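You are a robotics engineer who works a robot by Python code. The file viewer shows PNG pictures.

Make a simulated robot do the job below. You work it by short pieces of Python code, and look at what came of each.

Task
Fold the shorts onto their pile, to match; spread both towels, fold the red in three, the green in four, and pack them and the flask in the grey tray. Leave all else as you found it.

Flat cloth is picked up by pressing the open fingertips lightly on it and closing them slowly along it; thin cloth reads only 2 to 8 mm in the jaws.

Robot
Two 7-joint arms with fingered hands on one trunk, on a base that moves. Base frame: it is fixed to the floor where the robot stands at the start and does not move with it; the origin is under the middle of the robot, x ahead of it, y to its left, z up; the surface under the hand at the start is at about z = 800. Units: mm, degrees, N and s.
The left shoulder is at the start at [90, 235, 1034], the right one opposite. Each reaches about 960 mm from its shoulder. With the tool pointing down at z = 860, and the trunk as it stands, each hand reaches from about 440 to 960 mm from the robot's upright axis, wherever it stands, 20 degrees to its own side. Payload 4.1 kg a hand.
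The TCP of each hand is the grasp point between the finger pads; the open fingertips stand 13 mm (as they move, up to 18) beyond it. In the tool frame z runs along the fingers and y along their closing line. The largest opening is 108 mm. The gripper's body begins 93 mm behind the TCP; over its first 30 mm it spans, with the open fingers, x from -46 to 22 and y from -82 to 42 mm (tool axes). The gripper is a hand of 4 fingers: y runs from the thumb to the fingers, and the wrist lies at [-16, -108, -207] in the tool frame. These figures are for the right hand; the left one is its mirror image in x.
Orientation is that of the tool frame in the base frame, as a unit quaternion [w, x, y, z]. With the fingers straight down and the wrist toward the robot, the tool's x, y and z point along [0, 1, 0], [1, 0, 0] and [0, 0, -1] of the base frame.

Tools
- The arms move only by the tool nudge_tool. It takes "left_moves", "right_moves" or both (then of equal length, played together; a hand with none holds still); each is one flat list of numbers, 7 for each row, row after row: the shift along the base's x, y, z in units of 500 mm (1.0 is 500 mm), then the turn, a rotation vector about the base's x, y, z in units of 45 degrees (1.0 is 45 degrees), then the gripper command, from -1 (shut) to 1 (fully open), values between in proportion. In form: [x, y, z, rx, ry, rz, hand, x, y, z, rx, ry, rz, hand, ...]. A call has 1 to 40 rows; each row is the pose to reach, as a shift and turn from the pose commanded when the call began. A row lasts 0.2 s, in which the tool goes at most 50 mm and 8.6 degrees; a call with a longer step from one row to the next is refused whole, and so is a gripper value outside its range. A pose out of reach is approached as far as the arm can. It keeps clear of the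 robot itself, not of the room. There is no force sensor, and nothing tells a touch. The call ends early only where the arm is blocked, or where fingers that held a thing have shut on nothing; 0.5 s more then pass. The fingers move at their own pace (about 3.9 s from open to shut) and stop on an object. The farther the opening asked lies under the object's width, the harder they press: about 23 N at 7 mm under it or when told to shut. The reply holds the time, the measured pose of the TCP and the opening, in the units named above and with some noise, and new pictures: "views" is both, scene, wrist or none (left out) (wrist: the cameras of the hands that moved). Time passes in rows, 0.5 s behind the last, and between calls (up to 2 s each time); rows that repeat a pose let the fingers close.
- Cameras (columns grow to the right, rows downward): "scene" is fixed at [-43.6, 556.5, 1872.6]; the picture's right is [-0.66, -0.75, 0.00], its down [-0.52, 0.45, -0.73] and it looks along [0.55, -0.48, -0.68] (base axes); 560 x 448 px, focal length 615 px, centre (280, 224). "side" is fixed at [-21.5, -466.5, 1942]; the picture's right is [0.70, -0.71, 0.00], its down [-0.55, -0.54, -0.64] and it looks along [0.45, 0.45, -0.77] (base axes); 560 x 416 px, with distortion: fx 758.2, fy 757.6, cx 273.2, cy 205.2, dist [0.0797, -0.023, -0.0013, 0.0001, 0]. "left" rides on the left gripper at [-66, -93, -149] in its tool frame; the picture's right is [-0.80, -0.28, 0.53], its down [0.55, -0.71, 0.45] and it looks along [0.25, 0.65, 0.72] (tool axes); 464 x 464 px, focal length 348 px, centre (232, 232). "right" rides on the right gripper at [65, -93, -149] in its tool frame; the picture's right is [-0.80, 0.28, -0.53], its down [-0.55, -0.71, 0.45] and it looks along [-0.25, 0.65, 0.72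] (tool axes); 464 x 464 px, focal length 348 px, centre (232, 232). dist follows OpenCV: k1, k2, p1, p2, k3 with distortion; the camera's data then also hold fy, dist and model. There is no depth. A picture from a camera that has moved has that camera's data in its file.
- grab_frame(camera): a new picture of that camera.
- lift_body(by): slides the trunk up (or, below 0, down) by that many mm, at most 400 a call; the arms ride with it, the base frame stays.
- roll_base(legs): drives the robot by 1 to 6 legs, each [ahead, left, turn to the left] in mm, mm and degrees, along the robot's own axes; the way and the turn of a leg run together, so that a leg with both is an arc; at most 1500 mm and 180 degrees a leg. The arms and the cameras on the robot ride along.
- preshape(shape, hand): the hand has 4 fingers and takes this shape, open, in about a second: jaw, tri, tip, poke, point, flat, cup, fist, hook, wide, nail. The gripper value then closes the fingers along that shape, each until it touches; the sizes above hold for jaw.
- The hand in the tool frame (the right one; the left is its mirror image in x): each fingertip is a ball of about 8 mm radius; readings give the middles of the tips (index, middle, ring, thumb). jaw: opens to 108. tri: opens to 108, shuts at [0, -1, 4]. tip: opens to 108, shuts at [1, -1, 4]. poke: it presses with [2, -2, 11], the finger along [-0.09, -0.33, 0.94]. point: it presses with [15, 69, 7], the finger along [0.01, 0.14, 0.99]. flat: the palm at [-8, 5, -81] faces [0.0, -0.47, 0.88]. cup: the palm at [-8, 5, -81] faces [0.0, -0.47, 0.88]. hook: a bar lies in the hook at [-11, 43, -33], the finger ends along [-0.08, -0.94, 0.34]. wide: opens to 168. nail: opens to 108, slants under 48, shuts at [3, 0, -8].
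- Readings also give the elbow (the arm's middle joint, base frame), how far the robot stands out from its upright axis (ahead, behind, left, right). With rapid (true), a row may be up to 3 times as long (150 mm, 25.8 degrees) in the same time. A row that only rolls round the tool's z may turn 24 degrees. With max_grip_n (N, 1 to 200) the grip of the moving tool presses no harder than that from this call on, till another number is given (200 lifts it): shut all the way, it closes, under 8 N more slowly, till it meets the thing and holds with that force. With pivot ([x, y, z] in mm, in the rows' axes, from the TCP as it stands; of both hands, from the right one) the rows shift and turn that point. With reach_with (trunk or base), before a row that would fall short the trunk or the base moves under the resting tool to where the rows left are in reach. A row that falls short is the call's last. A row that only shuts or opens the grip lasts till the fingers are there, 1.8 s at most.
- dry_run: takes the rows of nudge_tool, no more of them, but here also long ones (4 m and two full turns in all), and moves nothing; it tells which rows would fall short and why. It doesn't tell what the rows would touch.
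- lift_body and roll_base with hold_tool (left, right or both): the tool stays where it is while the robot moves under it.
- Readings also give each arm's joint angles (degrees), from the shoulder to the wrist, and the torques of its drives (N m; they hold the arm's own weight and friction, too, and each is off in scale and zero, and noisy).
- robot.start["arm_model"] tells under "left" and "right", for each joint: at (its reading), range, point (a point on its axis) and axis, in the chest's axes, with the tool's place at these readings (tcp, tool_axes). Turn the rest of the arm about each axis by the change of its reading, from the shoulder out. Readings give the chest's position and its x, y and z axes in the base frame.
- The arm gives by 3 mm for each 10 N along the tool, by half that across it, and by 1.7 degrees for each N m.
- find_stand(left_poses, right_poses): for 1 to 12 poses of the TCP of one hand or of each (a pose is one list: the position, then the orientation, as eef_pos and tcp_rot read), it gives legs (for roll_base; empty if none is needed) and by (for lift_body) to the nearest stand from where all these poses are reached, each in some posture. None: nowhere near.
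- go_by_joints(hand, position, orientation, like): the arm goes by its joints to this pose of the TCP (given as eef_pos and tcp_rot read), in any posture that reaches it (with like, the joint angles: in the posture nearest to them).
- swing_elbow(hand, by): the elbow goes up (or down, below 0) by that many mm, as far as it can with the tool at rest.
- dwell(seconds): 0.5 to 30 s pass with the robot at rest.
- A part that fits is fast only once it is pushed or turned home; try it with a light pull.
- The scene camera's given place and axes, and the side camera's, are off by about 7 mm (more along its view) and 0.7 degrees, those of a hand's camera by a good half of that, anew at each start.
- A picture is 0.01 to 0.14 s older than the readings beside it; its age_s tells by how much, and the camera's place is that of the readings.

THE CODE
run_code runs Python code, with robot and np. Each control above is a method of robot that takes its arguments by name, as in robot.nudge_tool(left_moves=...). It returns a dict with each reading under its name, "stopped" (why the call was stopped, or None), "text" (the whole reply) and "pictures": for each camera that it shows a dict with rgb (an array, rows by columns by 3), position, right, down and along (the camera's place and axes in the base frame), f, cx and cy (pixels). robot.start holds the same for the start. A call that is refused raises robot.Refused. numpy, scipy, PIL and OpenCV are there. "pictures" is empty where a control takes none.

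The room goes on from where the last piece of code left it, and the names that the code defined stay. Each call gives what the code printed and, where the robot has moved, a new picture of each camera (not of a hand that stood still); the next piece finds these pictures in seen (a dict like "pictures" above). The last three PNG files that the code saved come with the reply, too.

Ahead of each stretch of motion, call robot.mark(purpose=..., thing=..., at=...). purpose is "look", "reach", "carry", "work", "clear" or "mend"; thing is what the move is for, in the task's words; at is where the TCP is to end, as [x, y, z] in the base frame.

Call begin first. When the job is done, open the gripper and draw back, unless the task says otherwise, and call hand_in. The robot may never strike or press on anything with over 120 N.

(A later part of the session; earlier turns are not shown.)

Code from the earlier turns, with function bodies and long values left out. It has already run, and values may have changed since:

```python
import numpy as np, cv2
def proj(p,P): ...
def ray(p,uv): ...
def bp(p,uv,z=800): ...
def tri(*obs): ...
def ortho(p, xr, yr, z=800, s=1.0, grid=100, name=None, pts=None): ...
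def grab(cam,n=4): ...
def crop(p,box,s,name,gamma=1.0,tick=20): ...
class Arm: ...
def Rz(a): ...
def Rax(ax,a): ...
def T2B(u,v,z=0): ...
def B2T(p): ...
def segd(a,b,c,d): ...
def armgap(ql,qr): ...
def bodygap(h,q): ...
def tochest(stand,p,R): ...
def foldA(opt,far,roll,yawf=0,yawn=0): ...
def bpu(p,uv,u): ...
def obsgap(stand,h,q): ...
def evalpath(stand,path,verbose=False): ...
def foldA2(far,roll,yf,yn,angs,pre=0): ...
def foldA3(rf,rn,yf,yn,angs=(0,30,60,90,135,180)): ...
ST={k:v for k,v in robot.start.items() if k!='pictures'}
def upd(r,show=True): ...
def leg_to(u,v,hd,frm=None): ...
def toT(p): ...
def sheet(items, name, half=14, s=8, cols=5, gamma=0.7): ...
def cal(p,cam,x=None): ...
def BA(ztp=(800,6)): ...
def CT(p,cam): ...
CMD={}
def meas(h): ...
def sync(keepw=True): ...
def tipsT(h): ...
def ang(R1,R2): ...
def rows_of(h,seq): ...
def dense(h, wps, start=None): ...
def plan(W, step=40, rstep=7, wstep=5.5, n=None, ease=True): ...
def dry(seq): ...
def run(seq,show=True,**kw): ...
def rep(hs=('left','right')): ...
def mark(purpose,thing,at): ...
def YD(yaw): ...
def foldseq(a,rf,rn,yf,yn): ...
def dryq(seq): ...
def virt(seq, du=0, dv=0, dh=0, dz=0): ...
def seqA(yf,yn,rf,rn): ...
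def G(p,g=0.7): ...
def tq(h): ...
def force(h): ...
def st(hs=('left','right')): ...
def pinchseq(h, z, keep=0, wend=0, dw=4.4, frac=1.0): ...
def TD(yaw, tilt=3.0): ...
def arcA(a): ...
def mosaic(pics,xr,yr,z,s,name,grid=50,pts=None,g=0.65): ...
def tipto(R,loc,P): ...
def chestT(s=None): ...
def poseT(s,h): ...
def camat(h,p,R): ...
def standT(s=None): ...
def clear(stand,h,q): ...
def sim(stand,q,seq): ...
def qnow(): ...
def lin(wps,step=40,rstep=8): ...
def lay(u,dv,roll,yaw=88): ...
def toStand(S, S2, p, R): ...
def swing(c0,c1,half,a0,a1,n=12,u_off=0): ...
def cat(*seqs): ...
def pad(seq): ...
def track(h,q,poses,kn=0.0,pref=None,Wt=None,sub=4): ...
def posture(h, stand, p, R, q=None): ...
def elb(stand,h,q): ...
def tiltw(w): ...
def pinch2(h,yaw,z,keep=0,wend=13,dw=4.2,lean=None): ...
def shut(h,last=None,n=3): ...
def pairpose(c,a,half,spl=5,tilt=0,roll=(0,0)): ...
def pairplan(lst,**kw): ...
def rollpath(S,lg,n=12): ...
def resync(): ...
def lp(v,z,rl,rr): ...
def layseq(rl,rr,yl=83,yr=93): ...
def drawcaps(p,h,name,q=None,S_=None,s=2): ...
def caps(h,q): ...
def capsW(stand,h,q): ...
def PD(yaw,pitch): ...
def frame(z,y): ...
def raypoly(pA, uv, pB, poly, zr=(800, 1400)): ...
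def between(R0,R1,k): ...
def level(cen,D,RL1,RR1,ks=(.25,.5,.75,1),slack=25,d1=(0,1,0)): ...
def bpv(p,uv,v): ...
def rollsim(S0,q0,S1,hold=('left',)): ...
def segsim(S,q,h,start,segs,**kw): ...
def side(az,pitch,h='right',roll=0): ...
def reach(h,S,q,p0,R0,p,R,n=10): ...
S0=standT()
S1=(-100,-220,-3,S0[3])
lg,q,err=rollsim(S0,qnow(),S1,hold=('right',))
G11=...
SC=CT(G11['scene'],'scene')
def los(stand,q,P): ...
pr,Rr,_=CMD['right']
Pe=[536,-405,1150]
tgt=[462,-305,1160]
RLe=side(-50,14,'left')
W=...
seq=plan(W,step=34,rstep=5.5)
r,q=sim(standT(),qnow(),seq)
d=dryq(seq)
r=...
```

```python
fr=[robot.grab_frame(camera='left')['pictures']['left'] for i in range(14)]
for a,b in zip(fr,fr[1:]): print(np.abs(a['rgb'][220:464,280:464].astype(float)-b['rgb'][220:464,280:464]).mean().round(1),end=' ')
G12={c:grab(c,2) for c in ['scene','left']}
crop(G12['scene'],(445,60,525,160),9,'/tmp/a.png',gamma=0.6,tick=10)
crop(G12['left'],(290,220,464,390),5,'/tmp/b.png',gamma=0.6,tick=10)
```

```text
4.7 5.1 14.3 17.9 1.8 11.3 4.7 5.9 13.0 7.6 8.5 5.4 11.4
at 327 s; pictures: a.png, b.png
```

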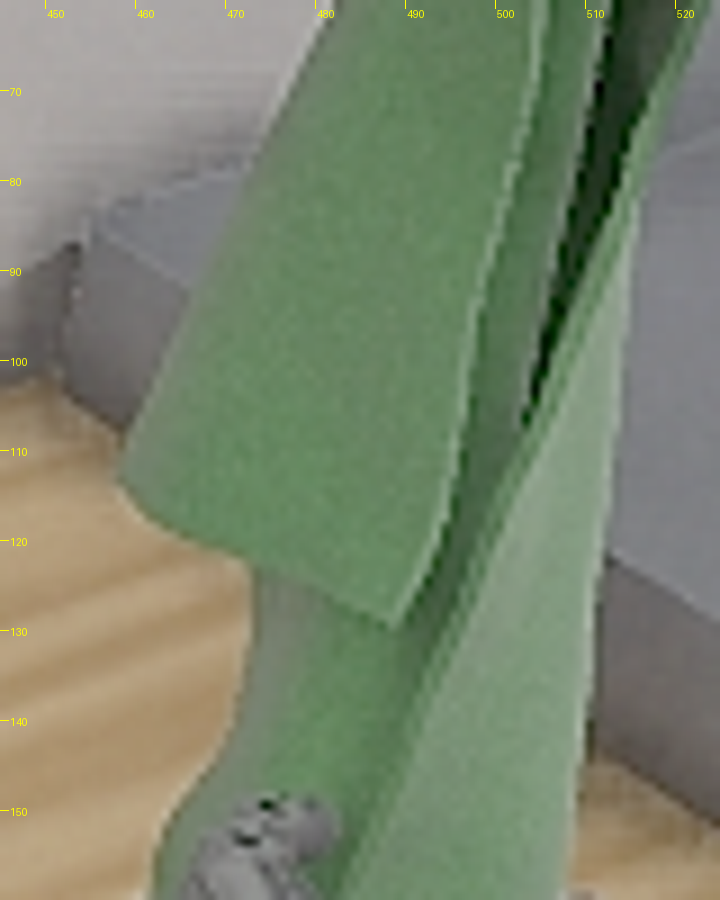

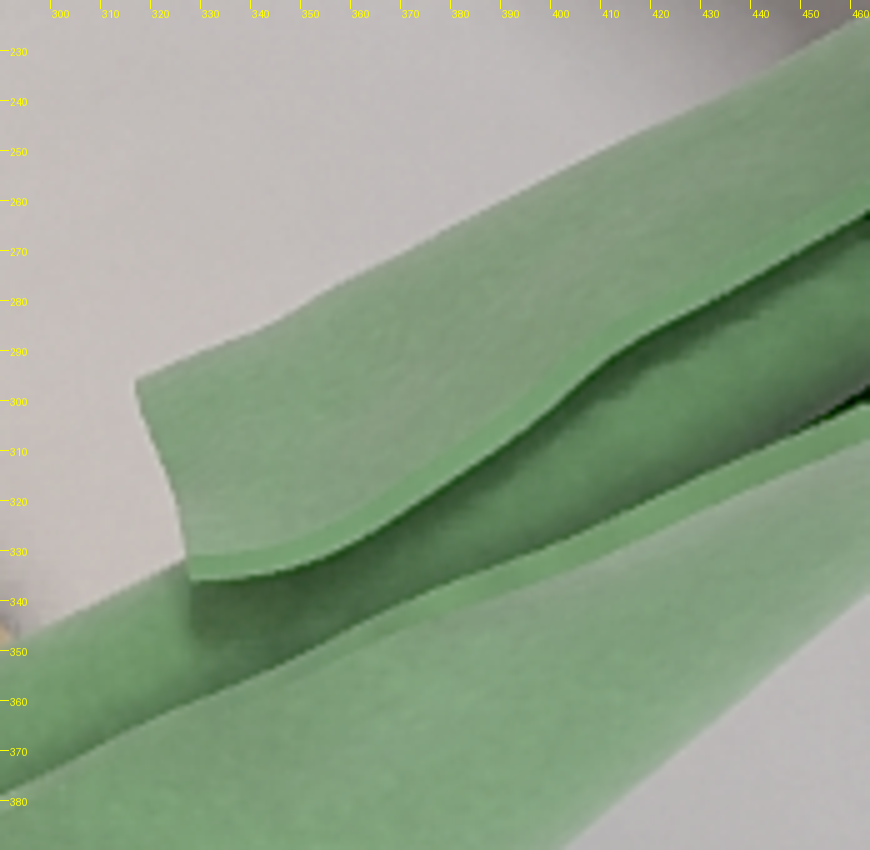

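```python
S7=CT(G12['scene'],'scene'); L7=CT(G12['left'],'left'); Dp=meas('right')[0]
Pc,e=tri((S7,(489,129.5)),(L7,(328,336))); print(Pc,e,np.linalg.norm(Pc-Dp),L7['position'])
edge=[(328,336),(345,335),(360,329),(380,316),(400,302),(415,290),(440,277),(464,262)]
for uv in [(492,124),(494.5,118),(496,110),(497.5,100),(500,90),(504,72)]: print(uv,raypoly(S7,uv,L7,edge))
bot=[(328,336),(326,322),(323,312),(317,296)]
for uv in [(484,127),(478,124.5),(472,122),(465,119),(460,116),(458,113)]: print('bot',uv,raypoly(S7,uv,L7,bot))
ce=[(213,423),(290,380),(330,360),(370,340),(410,325),(464,301)]
for uv in [(483,158),(490,140),(497,122),(504,105),(511,85)]: print('Cedge',uv,raypoly(S7,uv,L7,ce))
print(tri((S7,(459,113)),(L7,(317,296))))
o,d=ray(L7,(213,423)); print([ (o+d*t).round() for t in (380,400,420,440)],[np.linalg.norm(o+d*t-Dp).round() for t in (380,400,420,440)])
```

```text
[ 556.1 -395.1 1142.6] [1.1, 1.1] 303.75495248322227 [ 312.7 -262.7 1261.5]
(492, 124) (array([ 558.7, -402.9, 1150.8]), np.float64(0.2), array([341.2, 335.3]))
(494.5, 118) (array([ 560.1, -407.6, 1163.1]), np.float64(0.1), array([357.3, 330.1]))
(496, 110) (array([ 563.9, -410.4, 1179.4]), np.float64(0.1), array([376. , 318.7]))
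(497.5, 100) (array([ 568.4, -412.5, 1200. ]), np.float64(0.1), array([399. , 302.8]))
(500, 90) (array([ 568.6, -412. , 1223.2]), np.float64(0.1), array([424.9, 284.9]))
(504, 72) (array([ 579.3, -423.6, 1255. ]), np.float64(5.9), array([469.6, 263.7]))
bot (484, 127) (array([ 547. , -364.3, 1163.6]), np.float64(0.0), array([319.1, 301.7]))
bot (478, 124.5) (array([ 565.4, -367.5, 1158.1]), np.float64(0.1), array([317. , 296.1]))
bot (472, 122) (array([ 589. , -376.7, 1147.7]), np.float64(1.1), array([315.9, 296.1]))
bot (465, 119) (array([ 618.2, -388.4, 1135. ]), np.float64(1.9), array([315.1, 296.3]))
bot (460, 116) (array([ 641.7, -398.5, 1126.2]), np.float64(0.9), array([316.1, 296.1]))
bot (458, 113) (array([ 674.5, -429. , 1105.8]), np.float64(0.0), array([321.9, 309.3]))
Cedge (483, 158) (array([ 566.1, -414.1, 1054.1]), np.float64(0.4), array([268.8, 391.9]))
Cedge (490, 140) (array([ 561.9, -415.3, 1104. ]), np.float64(0.1), array([309.1, 370.5]))
Cedge (497, 122) (array([ 559.5, -418.4, 1149.9]), np.float64(0.0), array([353.7, 348.1]))
Cedge (504, 105) (array([ 559.3, -425.4, 1188.8]), np.float64(0.1), array([400.5, 328.7]))
Cedge (511, 85) (array([ 563.1, -434.8, 1230.3]), np.float64(0.3), array([457. , 304.2]))
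(array([ 651.5, -404.1, 1124.6]), [1.9, 1.9])
[array([ 548., -399.,  996.]), array([ 561., -406.,  982.]), array([ 573., -413.,  968.]), array([ 585., -421.,  954.])] [np.float64(448.0), np.float64(460.0), np.float64(473.0), np.float64(486.0)]
at 327 s; pictures: none, as the robot has not moved
```

```python
for uv in [(489,129.5),(484,127),(478,124.5),(472,122),(465,119),(460,116),(458,113)]:
    o,d=ray(S7,uv); print(uv)
    for v in (-375,-385,-395,-405,-415):
        X=bpv(S7,uv,v); print('    ',X.round(),np.linalg.norm(X-Dp).round(),proj(L7,X).round())
# silhouette of the middle layer below the flap, as rays of the left camera and the scene camera
for uv in [(328,332),(300,347),(270,360)]:
    o,d=ray(L7,uv); print('L',uv,[(o+d*(u-o[0])/d[0]).round() for u in (570,600,630,660)])
for uv in [(473,125),(471,140),(465,147)]:
    print('S',uv,[bpv(S7,uv,v).round() for v in (-400,-420,-440)])
```

```text
(489, 129.5)
     [ 542. -375. 1157.] 296.0 [322. 320.]
     [ 549. -385. 1149.] 300.0 [324. 329.]
     [ 556. -395. 1141.] 305.0 [325. 337.]
     [ 564. -405. 1133.] 310.0 [326. 344.]
     [ 571. -415. 1126.] 316.0 [328. 351.]
(484, 127)
     [ 555. -375. 1155.] 296.0 [321. 311.]
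     [ 563. -385. 1147.] 300.0 [322. 320.]
     [ 570. -395. 1140.] 305.0 [324. 328.]
     [ 578. -405. 1132.] 311.0 [325. 335.]
     [ 585. -415. 1124.] 318.0 [326. 342.]
(478, 124.5)
     [ 571. -375. 1152.] 297.0 [318. 303.]
     [ 579. -385. 1144.] 302.0 [320. 311.]
     [ 587. -395. 1136.] 308.0 [321. 318.]
     [ 594. -405. 1129.] 314.0 [322. 326.]
     [ 602. -415. 1121.] 321.0 [323. 332.]
(472, 122)
     [ 588. -375. 1149.] 300.0 [316. 295.]
     [ 596. -385. 1141.] 305.0 [317. 303.]
     [ 604. -395. 1133.] 311.0 [318. 310.]
     [ 611. -405. 1125.] 318.0 [320. 317.]
     [ 619. -415. 1117.] 325.0 [321. 323.]
(465, 119)
     [ 607. -375. 1146.] 304.0 [313. 286.]
     [ 615. -385. 1138.] 310.0 [315. 294.]
     [ 624. -395. 1130.] 316.0 [316. 301.]
     [ 632. -405. 1122.] 324.0 [317. 308.]
     [ 640. -415. 1114.] 331.0 [318. 314.]
(460, 116)
     [ 622. -375. 1145.] 306.0 [313. 279.]
     [ 630. -385. 1137.] 312.0 [314. 287.]
     [ 639. -395. 1129.] 319.0 [316. 294.]
     [ 647. -405. 1121.] 327.0 [317. 300.]
     [ 655. -415. 1113.] 335.0 [318. 307.]
(458, 113)
     [ 629. -375. 1148.] 303.0 [316. 274.]
     [ 638. -385. 1141.] 310.0 [317. 281.]
     [ 646. -395. 1133.] 317.0 [318. 288.]
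     [ 654. -405. 1125.] 324.0 [320. 295.]
     [ 663. -415. 1117.] 333.0 [321. 301.]
L (328, 332) [array([ 570., -400., 1140.]), array([ 600., -416., 1125.]), array([ 630., -432., 1111.]), array([ 660., -448., 1097.])]
L (300, 347) [array([ 570., -397., 1110.]), array([ 600., -413., 1093.]), array([ 630., -429., 1075.]), array([ 660., -444., 1057.])]
L (270, 360) [array([ 570., -391., 1079.]), array([ 600., -406., 1057.]), array([ 630., -421., 1036.]), array([ 660., -436., 1015.])]
S (473, 125) [array([ 603., -400., 1124.]), array([ 619., -420., 1108.]), array([ 634., -440., 1092.])]
S (471, 140) [array([ 598., -400., 1088.]), array([ 614., -420., 1071.]), array([ 630., -440., 1055.])]
S (465, 147) [array([ 610., -400., 1062.]), array([ 625., -420., 1045.]), array([ 641., -440., 1028.])]
at 327 s; pictures: none, as the robot has not moved
```

```python
RG=side(-14,10,'left',roll=12)
seq=plan({'left':[([520,-330,1120],side(-32,12,'left',roll=6),54),([580,-353,1100],side(-17,10,'left',roll=12),56),([597,-386,1108],RG,56),([598,-390,1135],RG,56),([598,-389,1168],RG,56)]},step=20,rstep=6)
r,q=sim(standT(),qnow(),seq); d=dryq(seq); print(len(seq['left']),r,d,np.degrees(q['left']).round(),elb(standT(),'left',q['left']))
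if 'every row' in d and r['flask']>80:
    mark('reach','green towel corner',[598,-389,1168]); r=run(seq)
    G13={c:grab(c,1) for c in ['scene','left']}
    crop(G13['scene'],(430,50,540,190),6,'/tmp/a.png',gamma=0.6,tick=10)
    crop(G13['left'],(134,160,404,464),3,'/tmp/b.png',gamma=0.6)
```

```text
14 {'err': 0, 'flask': 133, 'table': 165, 'shelf': 999, 'wall': 523, 'arms': 191, 'body': 148, 'ext': 591} every row is in reach [  77.    1.  -70.   77.  -17. -113.  162.] [ 342.7 -110.2 1094.7]
t 331.2 chest z 1180.5
  left [ 598.2 -387.9 1167.4] err [ 0.2  1.1 -0.6] 0.1deg w 54.4 q [  74.   -1.  -64.   77.  -25. -111.  156.] elb [ 331.5 -115.3 1071. ]
at 332 s; pictures: scene, left, side, a.png, b.png
```

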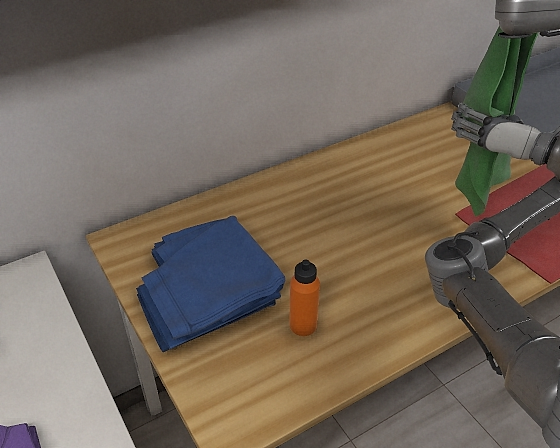

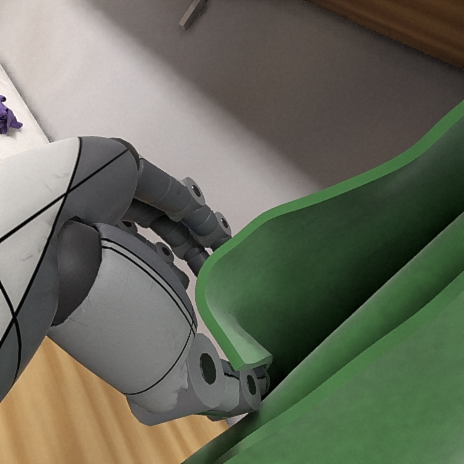

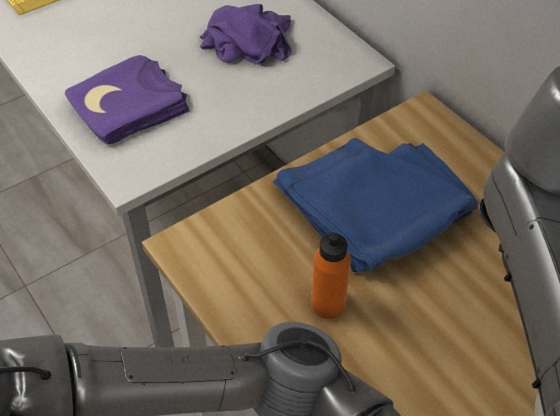

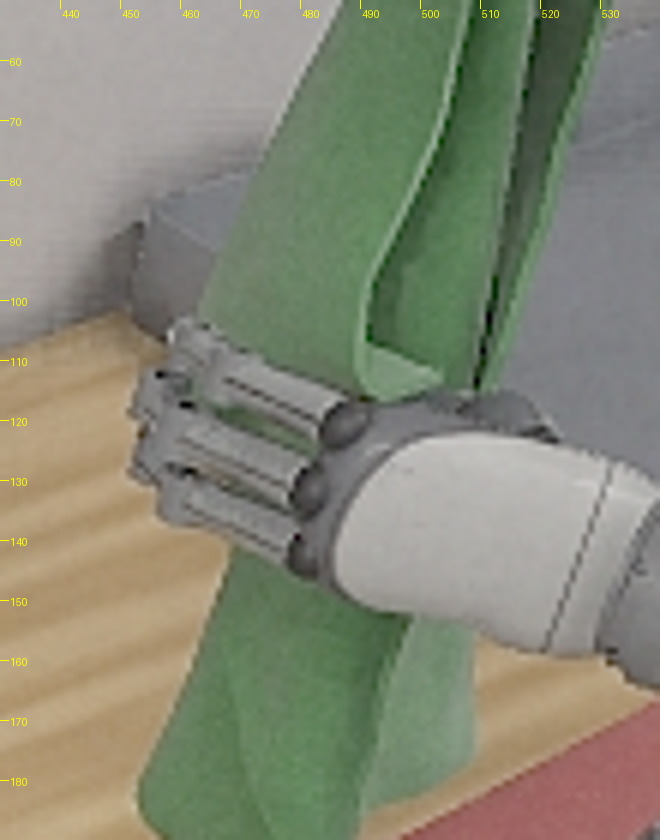

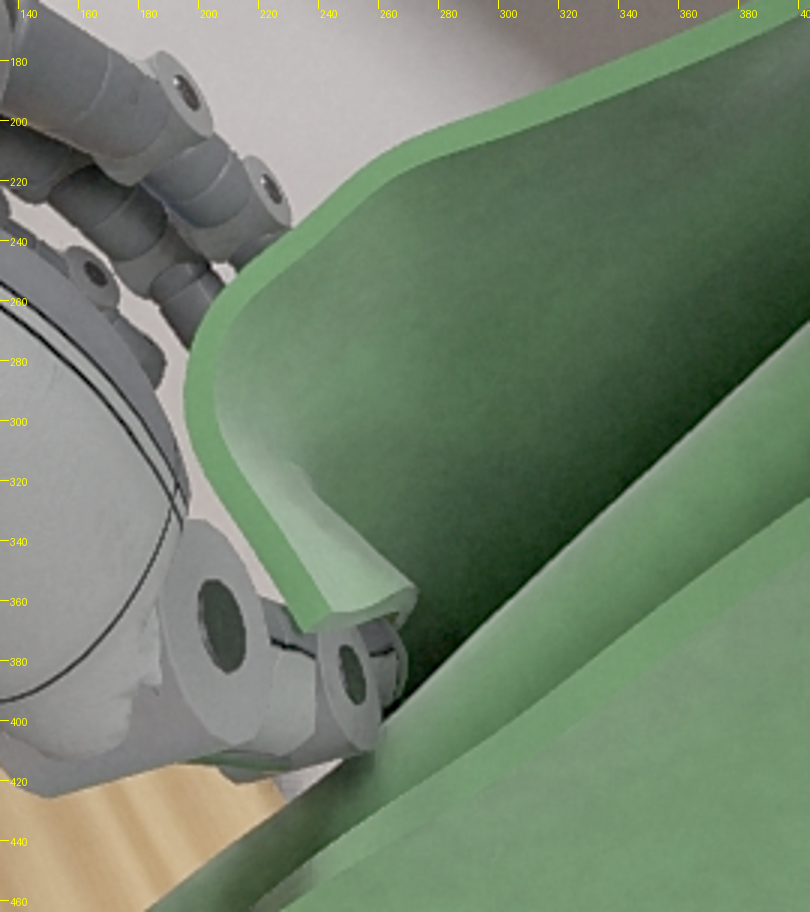

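```python
G13={c:grab(c,2) for c in ['scene','left']}
S7=CT(G13['scene'],'scene'); L7=CT(G13['left'],'left'); p,R=meas('left')
edge=[(238,370),(215,335),(200,305),(198,280),(210,255),(235,235),(265,208),(320,190),(400,160)]
for uv in [(494,116),(490,112),(489.5,104),(491,96),(496,86),(502,74)]:
    X,e,u=raypoly(S7,uv,L7,edge); print(uv,X,e,u,'tool',R.T@(X-p))
print(tri((S7,(504,113)),(L7,(240,368))), R.T@(tri((S7,(504,113)),(L7,(240,368)))[0]-p))
print(R.T@(tri((S7,(503,112)),(L7,(272,358)))[0]-p),tri((S7,(503,112)),(L7,(272,358)))[1],ST['left_fingertips'])
crop(G13['left'],(180,290,320,430),6,'/tmp/b.png',gamma=0.5,tick=10)
```

```text
(494, 116) [ 551.9 -393.1 1177.3] 8.9 [191.7 308.1] tool [ -5.6 -15.4 -44.7]
(490, 112) [ 556.6 -383.3 1187.5] 0.4 [201.1 272.9] tool [-13.5  -2.8 -44.3]
(489.5, 104) [ 561.  -381.  1204.7] 0.3 [229.3 239.6] tool [-30.    4.1 -43.6]
(491, 96) [ 563.5 -382.3 1221.3] 0.4 [260.  212.2] tool [-46.7   6.9 -43.8]
(496, 86) [ 565.8 -392.5 1239.6] 0.1 [309.8 193.4] tool [-67.    1.7 -42.3]
(502, 74) [ 568.5 -404.7 1261.2] 0.6 [376.4 168.8] tool [-91.1  -4.5 -40.5]
(array([ 552.1, -421.9, 1177. ]), [1.9, 1.9]) [-12.2 -42.5 -37.5]
[-17.7 -42.2 -32.5] [6.8, 6.8] [[-9.3, 35.1, 5.4], [8.8, 36.1, 4.8], [27.6, 35.8, 0.5], [3.4, -36.3, 3.5]]
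at 332 s; pictures: b.png
```

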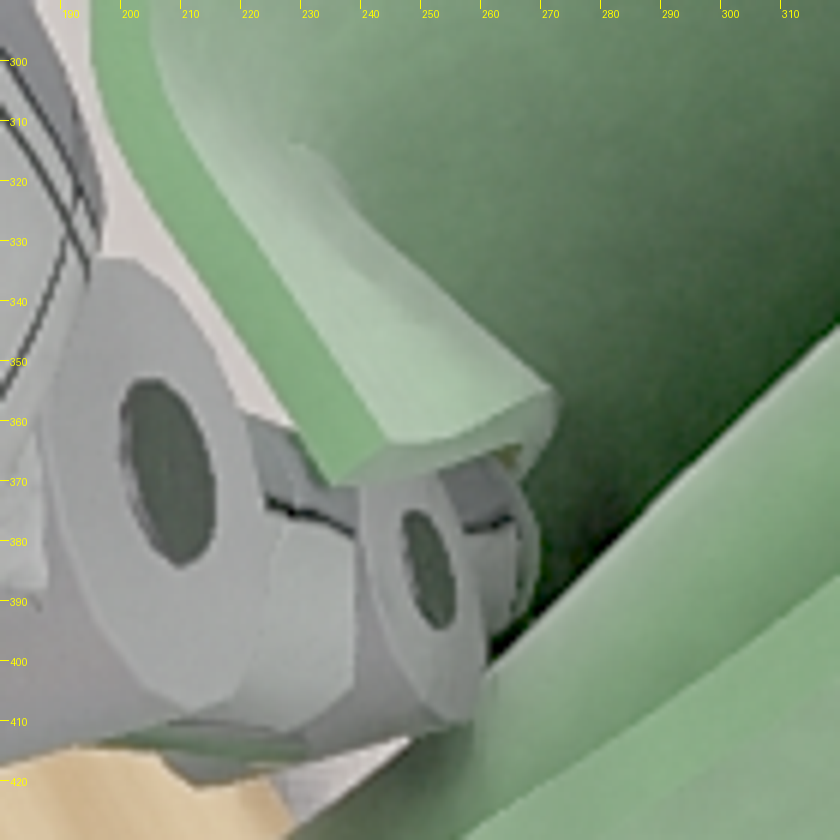

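```python
p,R,w=CMD['left']; x,y,z=R.T
rows=[(p-y*3+x*2,R,62),(p-y*7+x*5-z*3,R,68),(p-y*11+x*7-z*7,R,74),(p-y*14+x*8-z*10,R,80),(p-y*14+x*8-z*10,R,80)]
print(dryq({'left':rows}))
mark('reach','green towel corner',rows[-1][0]); r=run({'left':rows})
G14={c:grab(c,1) for c in ['scene','left']}
crop(G14['scene'],(430,50,540,190),6,'/tmp/a.png',gamma=0.6,tick=10)
crop(G14['left'],(134,160,404,464),3,'/tmp/b.png',gamma=0.6)
```

```text
every row is in reach
t 333.7 chest z 1180.6
  left [ 583.8 -396.5 1158.6] err [ 0.1  1.3 -0.6] 0.1deg w 81.7 q [  75.   -2.  -68.   78.  -22. -114.  159.] elb [ 332.  -118.2 1076. ]
at 335 s; pictures: scene, left, side, a.png, b.png
```

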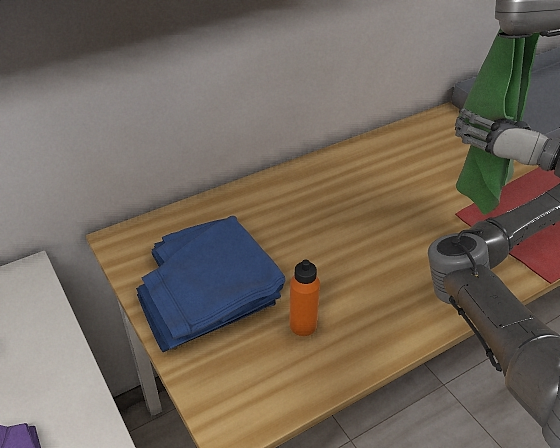

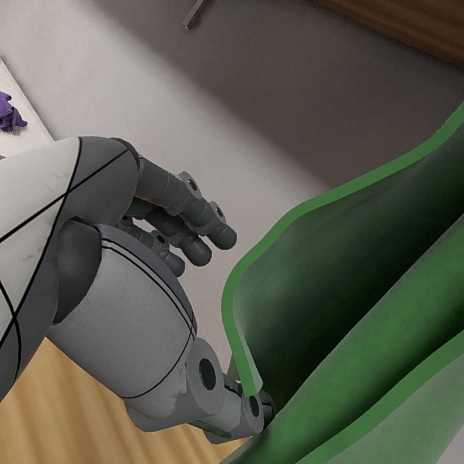

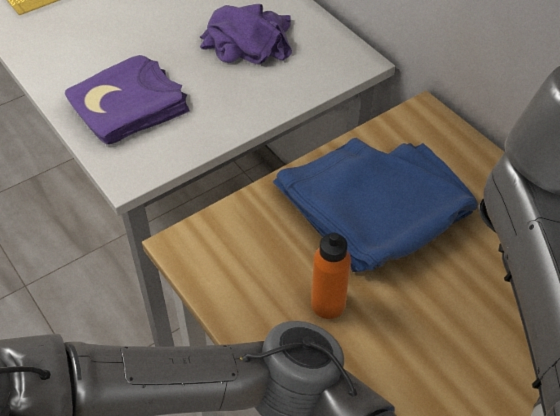

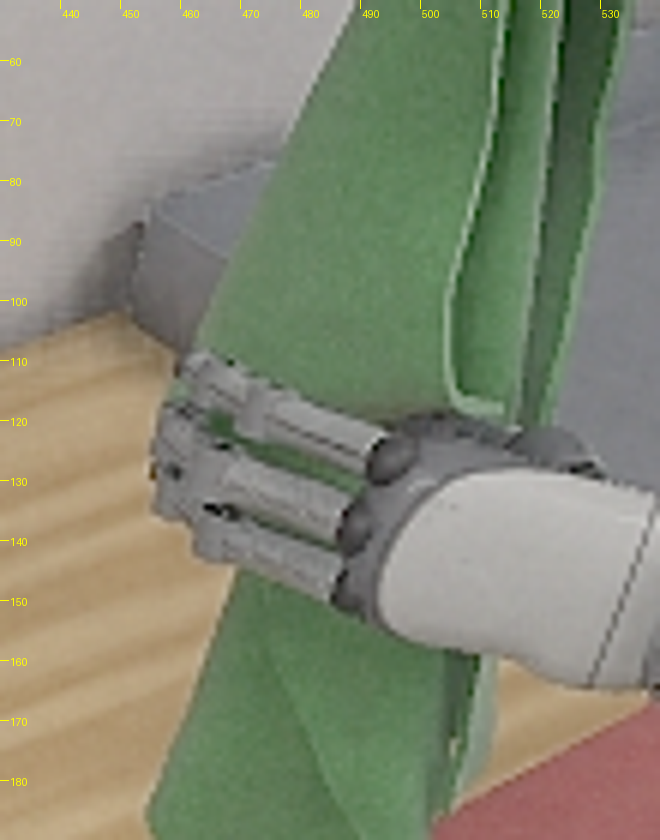

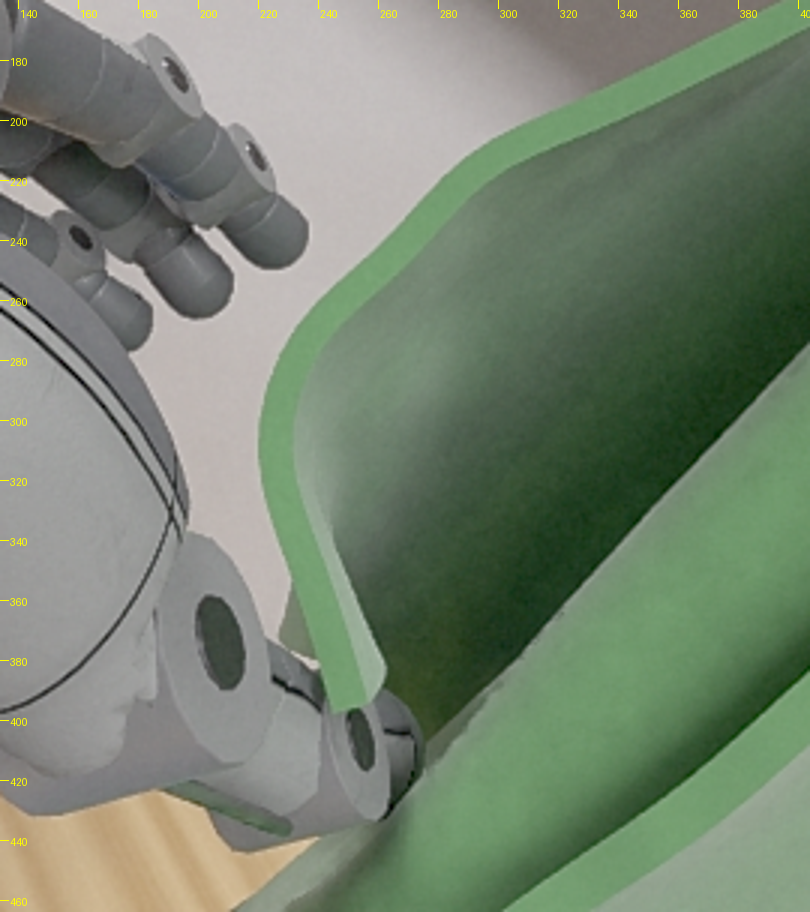

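```python
p,R,w=CMD['left']; x,y,z=R.T
rows=[(p+[0,0,-8]-y*1,R,80),(p+[0,0,-17]-y*3,R,80),(p+[0,0,-26]-y*5,R,80)]
print(dryq({'left':rows}))
mark('reach','green towel corner',rows[-1][0]); r=run({'left':rows})
G14={c:grab(c,1) for c in ['scene','left']}
crop(G14['scene'],(430,50,540,190),6,'/tmp/a.png',gamma=0.6,tick=10)
crop(G14['left'],(134,160,404,464),3,'/tmp/b.png',gamma=0.6)
```

```text
every row is in reach
t 336.1 chest z 1181.2
  left [ 582.1 -401.3 1131.9] err [-0.3  1.3 -0.2] 0.1deg w 81.7 q [  75.   -1.  -72.   77.  -19. -114.  164.] elb [ 331.8 -117.2 1075. ]
at 337 s; pictures: scene, left, side, a.png, b.png
```

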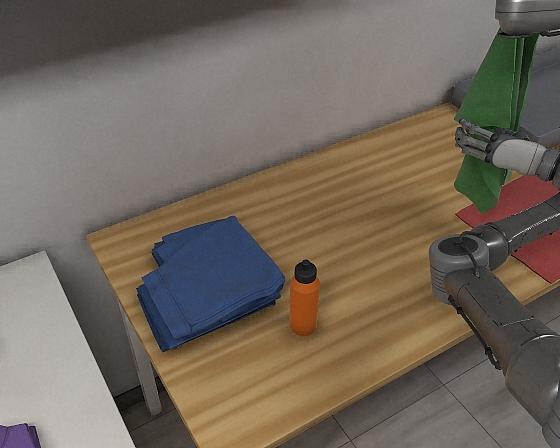

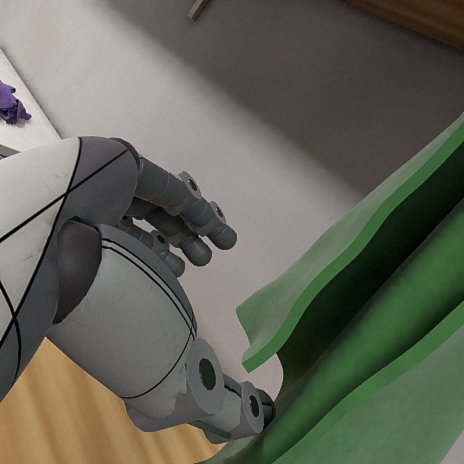

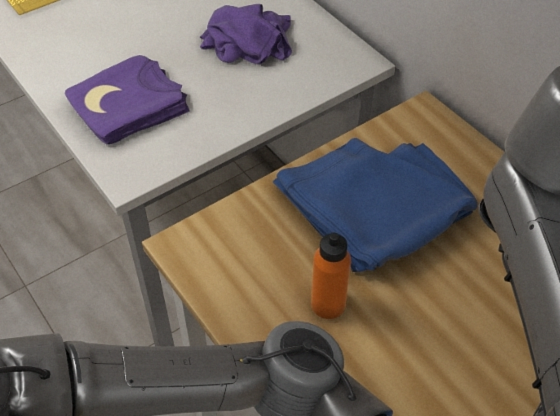

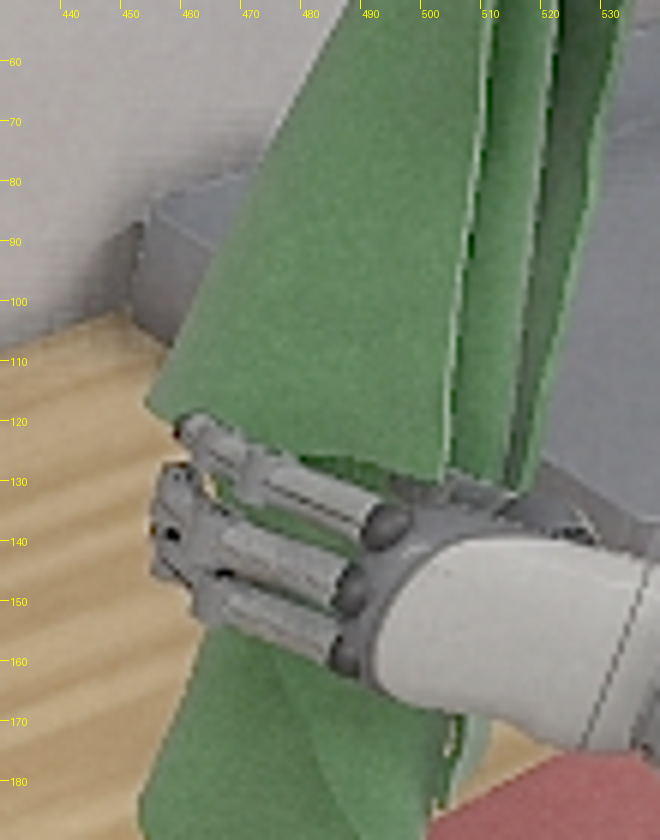

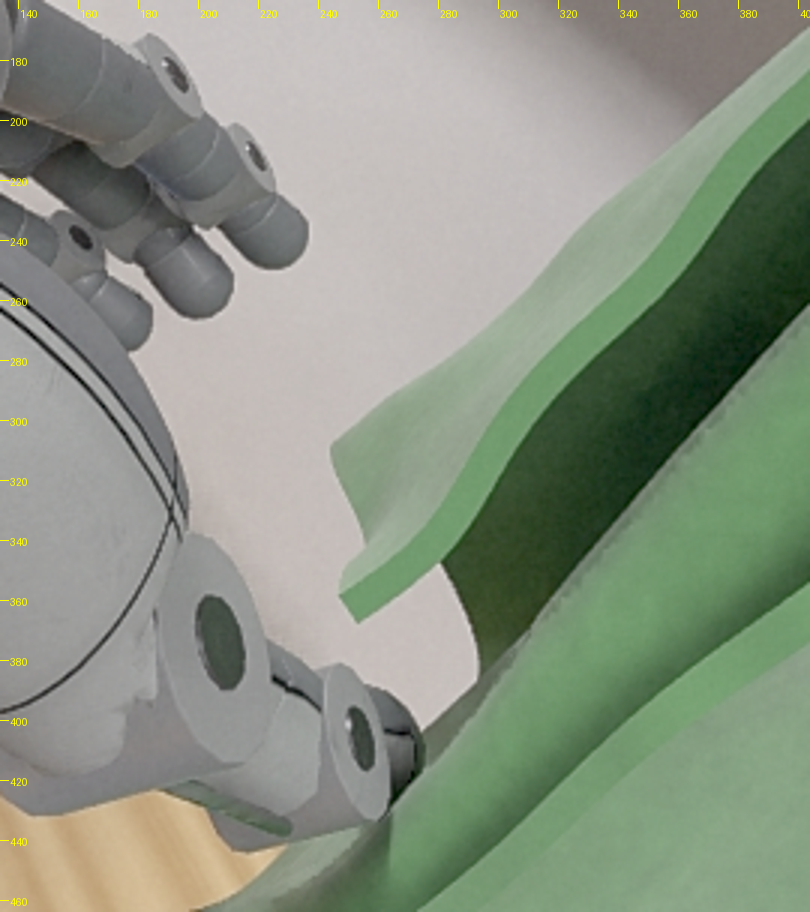

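```python
G14={c:grab(c,2) for c in ['scene','left']}
S7=CT(G14['scene'],'scene'); L7=CT(G14['left'],'left'); p,R=meas('left')
crop(G14['scene'],(470,90,530,150),10,'/tmp/a.png',gamma=0.6,tick=10)
crop(G14['left'],(210,260,360,440),4.5,'/tmp/b.png',gamma=0.6,tick=10)
X,e=tri((S7,(504,130)),(L7,(250,363))); print(X,e,R.T@(X-p),np.linalg.norm(X-Dp))
edge=[(250,363),(278,343),(300,310),(320,285),(355,252),(400,190)]
for uv in [(504.5,124),(505,116),(506,106),(507.5,95)]:
    X,e,u=raypoly(S7,uv,L7,edge); print(uv,X,e,u,'tool',R.T@(X-p))
```

```text
[ 548.6 -432.3 1136.8] [4.6, 4.6] [ -8.5 -37.2 -25.5] 306.10832145458915
(504.5, 124) [ 551.5 -434.1 1144. ] 0.3 [257.4 358.1] tool [-16.2 -36.7 -23.4]
(505, 116) [ 555.2 -433.3 1161.9] 0.5 [290.2 324. ] tool [-33.7 -31.2 -23.2]
(506, 106) [ 558.  -431.  1185.3] 0.5 [329.5 276.6] tool [-56.  -23.5 -25.1]
(507.5, 95) [ 560.7 -429.4 1210.3] 0.4 [374.5 225.9] tool [-79.9 -16.1 -27.2]
at 339 s; pictures: a.png, b.png
```

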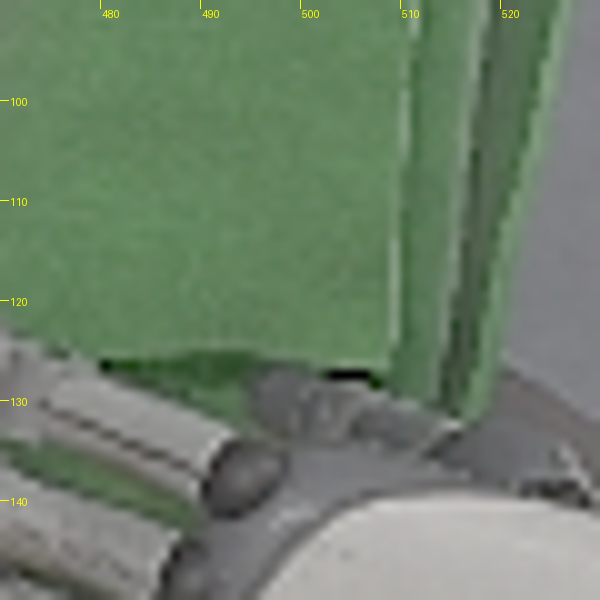

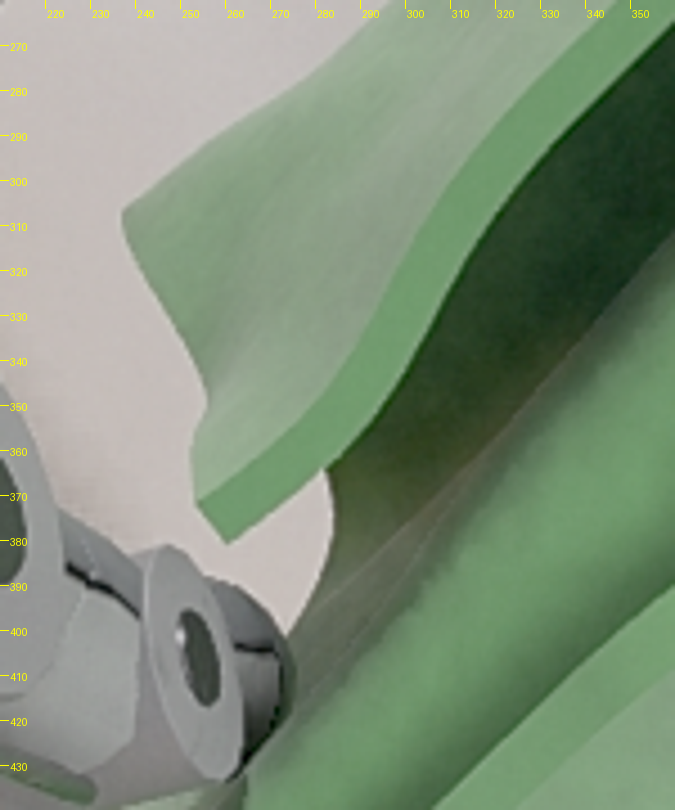

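```python
G14={c:grab(c,2) for c in ['scene','left']}
S7=CT(G14['scene'],'scene'); L7=CT(G14['left'],'left'); p,R=meas('left')
crop(G14['scene'],(470,90,530,150),10,'/tmp/a.png',gamma=0.6,tick=10)
crop(G14['left'],(210,260,360,440),4.5,'/tmp/b.png',gamma=0.6,tick=10)
X,e=tri((S7,(509.5,128.5)),(L7,(257,376))); print(X,e,R.T@(X-p),np.linalg.norm(X-Dp))
edge=[(257,376),(285,354),(300,330),(315,302),(355,262),(400,200)]
for uv in [(509.7,122),(510,112),(510.5,102),(511.5,92)]:
    X,e,u=raypoly(S7,uv,L7,edge); print(uv,X,e,u,'tool',R.T@(X-p))
print(ST['left_fingertips'])
for t in [(4,-49,3),(4,-55,-20),(4,-60,-45)]: print(t,proj(L7,p+R@np.array(t)),proj(S7,p+R@np.array(t)))
```

```text
[ 541.4 -439.4 1140.8] [3.4, 3.4] [-13.3 -45.1 -31.3] 302.88739596446953
(509.7, 122) [ 545.4 -440.8 1150.1] 0.1 [272.1 364.1] tool [-23.  -43.4 -28.8]
(510, 112) [ 548.4 -436.3 1174.3] 0.4 [311.7 307.4] tool [-45.6 -33.4 -31.1]
(510.5, 102) [ 553.1 -435.  1196.1] 0.6 [354.5 261.6] tool [-66.8 -26.3 -30.7]
(511.5, 92) [ 554.9 -431.4 1219.5] 0.5 [394.9 206.3] tool [-88.7 -17.7 -33.9]
[[-8.9, 46.8, 4.8], [10.4, 46.8, 4.4], [28.2, 48.4, 0.6], [4.6, -46.4, 2.9]]
(4, -49, 3) [257.6 417.9] [498.9 128.3]
(4, -55, -20) [233.7 430.6] [507.5 132.5]
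(4, -60, -45) [196.4 444.6] [516.6 137.3]
at 339 s; pictures: a.png, b.png
```

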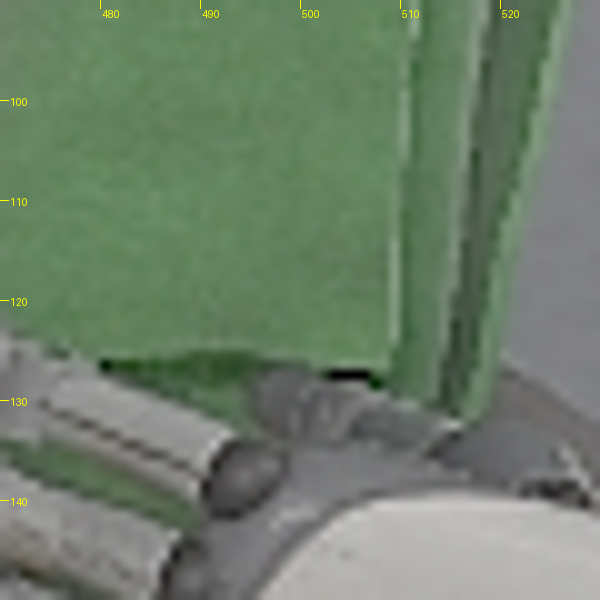

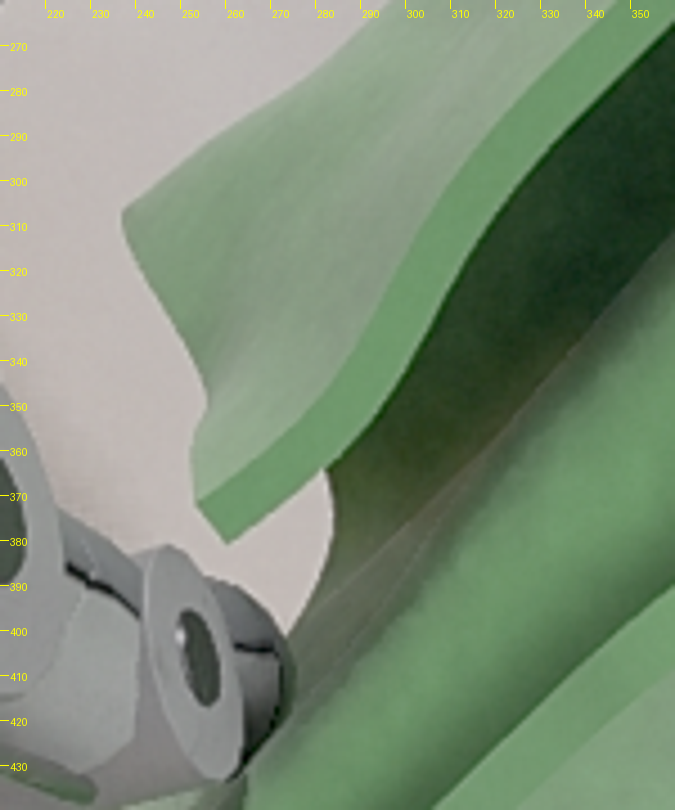

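```python
pl,Rl,_=CMD['left']; pr,Rr,_=CMD['right']
th=pl+Rl@[4.6,-46.4,3]
for ps,pt,lp,lr in ((-85,38,0,22),(-90,32,0,22),(-85,38,-8,22),(-85,38,5,25)):
    RLn=side(-14,lp,'left',roll=lr); pn=tipto(RLn,[4.6,-46.4,3],th)
    seq=plan({'right':[(pr,TD(ps,pt),0)],'left':[(pn,RLn,80)]},rstep=4.5)
    s2=cat(seq,{'right':[seq['right'][-1]],'left':[(pn+[0,0,40],RLn,80)]})
    r,q=sim(standT(),qnow(),s2); print(ps,pt,lp,lr,r,{h:(np.degrees(q[h]).round(),elb(standT(),h,q[h]).round()) for h in q},dryq(s2))
```

```text
-85 38 0 22 {'err': 0, 'flask': 211, 'table': 174, 'shelf': 999, 'wall': 412, 'arms': 222, 'body': 160, 'ext': 701} {'left': (array([  78.,    1.,  -76.,   75.,  -28., -112.,  162.]), array([ 341., -113., 1093.])), 'right': (array([ 136.,   20., -134.,   52.,   91., -113.,  101.]), array([ 249., -381., 1469.]))} every row is in reach
-90 32 0 22 {'err': 3, 'flask': 209, 'table': 170, 'shelf': 999, 'wall': 400, 'arms': 206, 'body': 163, 'ext': 720} {'left': (array([  78.,    1.,  -76.,   75.,  -28., -112.,  162.]), array([ 341., -113., 1093.])), 'right': (array([ 134.,   14., -145.,   37.,  104., -113.,   95.]), array([ 263., -351., 1441.]))} every row is in reach
-85 38 -8 22 {'err': 0, 'flask': 212, 'table': 150, 'shelf': 999, 'wall': 412, 'arms': 238, 'body': 160, 'ext': 701} {'left': (array([  75.,   -0.,  -77.,   70.,  -36., -110.,  166.]), array([ 335., -115., 1077.])), 'right': (array([ 136.,   20., -134.,   52.,   91., -113.,  101.]), array([ 249., -381., 1469.]))} every row is in reach
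-85 38 5 25 {'err': 0, 'flask': 209, 'table': 182, 'shelf': 999, 'wall': 412, 'arms': 215, 'body': 160, 'ext': 701} {'left': (array([  79.,    2.,  -76.,   77.,  -25., -112.,  156.]), array([ 344., -111., 1101.])), 'right': (array([ 136.,   20., -134.,   52.,   91., -113.,  101.]), array([ 249., -381., 1469.]))} every row is in reach
at 339 s; pictures: scene, side
```

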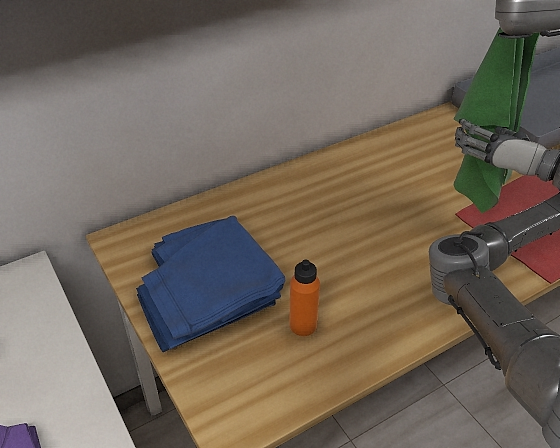

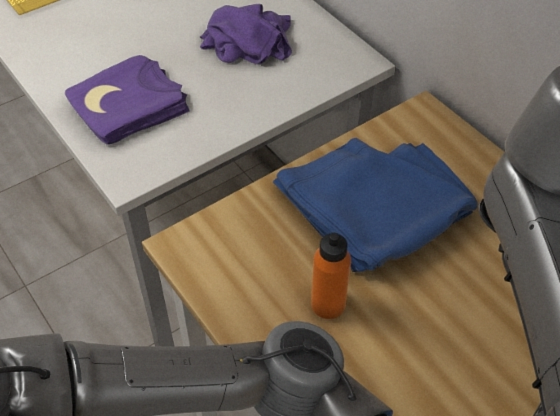

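```python
RLn=side(-14,-5,'left',roll=20); pn=tipto(RLn,[4.6,-46.4,3],th)
seq=plan({'right':[(pr,TD(-85,40),0)],'left':[(pn,RLn,80)]},rstep=4.5)
mark('reach','green towel corner',pn); r=run(seq)
for i in range(6): robot.grab_frame(camera='left')
G15={c:grab(c,1) for c in ['scene','left']}
crop(G15['scene'],(450,70,540,160),8,'/tmp/a.png',gamma=0.6,tick=10)
crop(G15['left'],(170,220,380,450),4,'/tmp/b.png',gamma=0.6,tick=10)
```

```text
t 341.3 chest z 1180.1
  right [ 589.9 -449.5 1439.7] err [-0.1  0.5 -0.3] 0.2deg w 0.0 q [ 137.   23. -131.   57.   87. -115.  104.] elb [ 247.4 -392.6 1475. ]
  left [ 577.1 -402.  1136.7] err [-0.6  1.8 -0.8] 0.3deg w 81.7 q [  72.   -2.  -77.   70.  -37. -110.  167.] elb [ 324.  -113.5 1051. ]
at 346 s; pictures: scene, right, left, side, a.png, b.png
```

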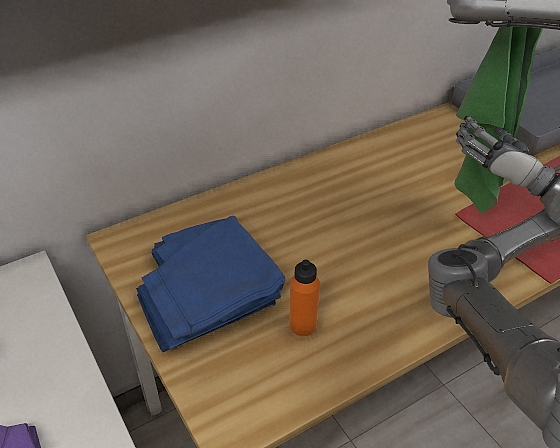

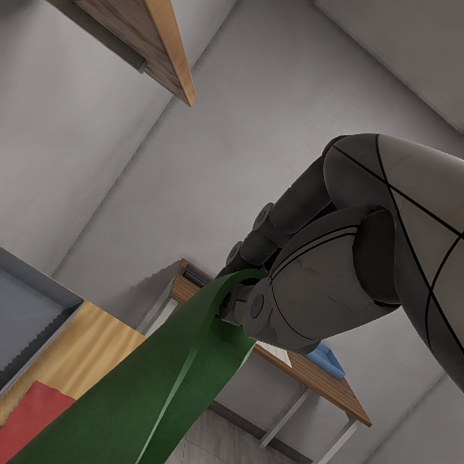

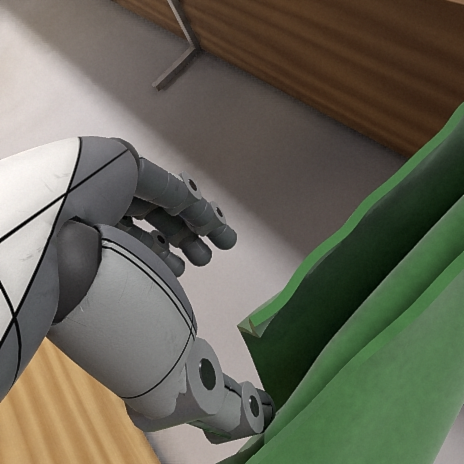

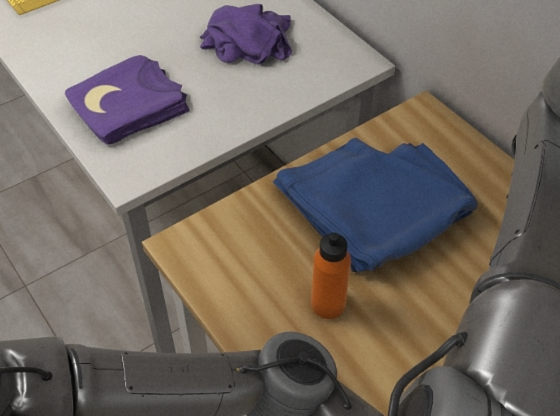

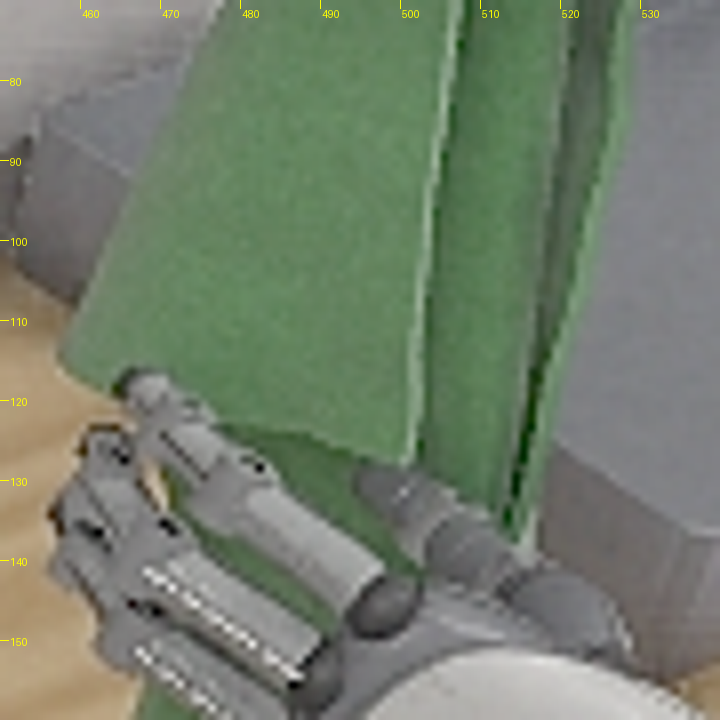

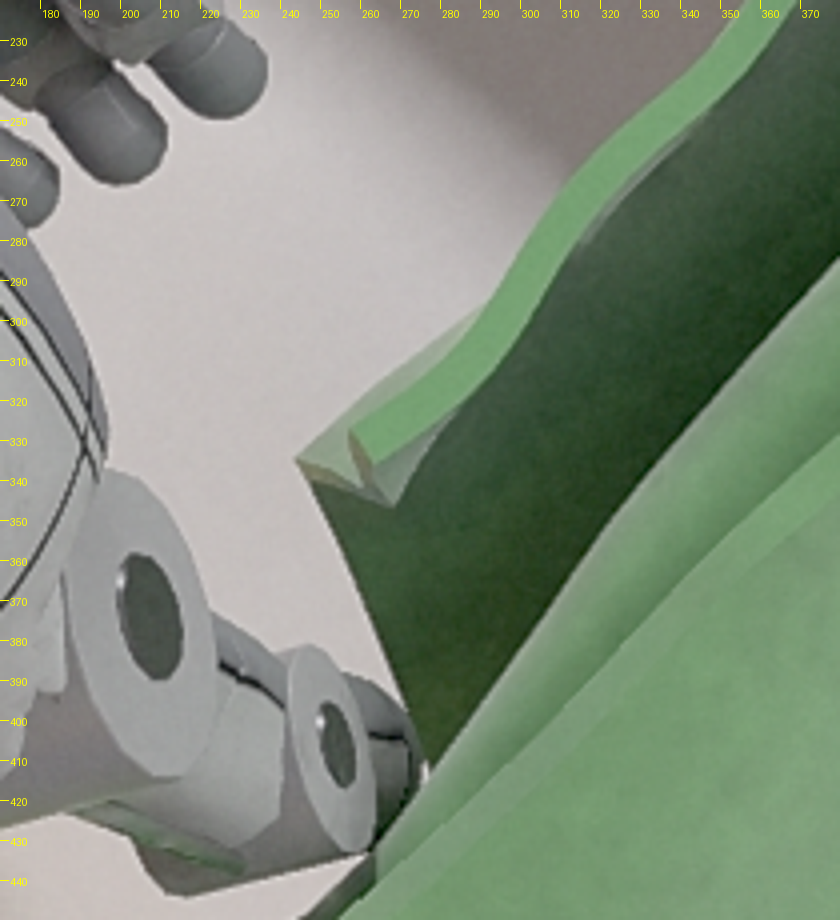

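```python
G15={c:grab(c,2) for c in ['scene','left']}
S7=CT(G15['scene'],'scene'); L7=CT(G15['left'],'left'); p,R=meas('left'); Dp=meas('right')[0]
X,e=tri((S7,(501,128)),(L7,(261,332))); print(X,e,R.T@(X-p),np.linalg.norm(X-Dp))
edge=[(261,332),(285,312),(300,290),(315,268),(345,243),(365,220)]
for uv in [(501.7,120),(502.5,110),(503.5,100)]:
    X,e,u=raypoly(S7,uv,L7,edge); print(uv,X,e,u,'tool',R.T@(X-p))
X,e=tri((S7,(487,124)),(L7,(267,345))); print(X,e,R.T@(X-p))
for t in [(4.6,-46,3),(4,-52,-20),(4,-60,-45)]: print(t,p+R@np.array(t))
crop(G15['left'],(170,220,380,450),4,'/tmp/b.png',gamma=0.6,tick=10)
```

```text
[ 550.6 -425.7 1141.7] [3.7, 3.7] [-16.2 -25.3 -19.5] 301.56607010449284
(501.7, 120) [ 556.1 -427.3 1153.7] 0.3 [277.9 318. ] tool [-27.1 -21.7 -12.9]
(502.5, 110) [ 558.4 -423.9 1177.8] 0.4 [311.5 273.7] tool [-48.3  -9.9  -9.4]
(503.5, 100) [ 562.7 -423.9 1199.3] 0.2 [345.2 242.5] tool [-67.7  -1.8  -3.5]
[ 584.5 -422.2 1135.1] [5.0, 5.0] [ -3.6 -17.6  11.9]
(4.6, -46, 3) [ 571.6 -443.6 1117. ]
(4, -52, -20) [ 548.1 -443.9 1113.7]
(4, -60, -45) [ 522.3 -445.3 1108.9]
at 346 s; pictures: b.png
```

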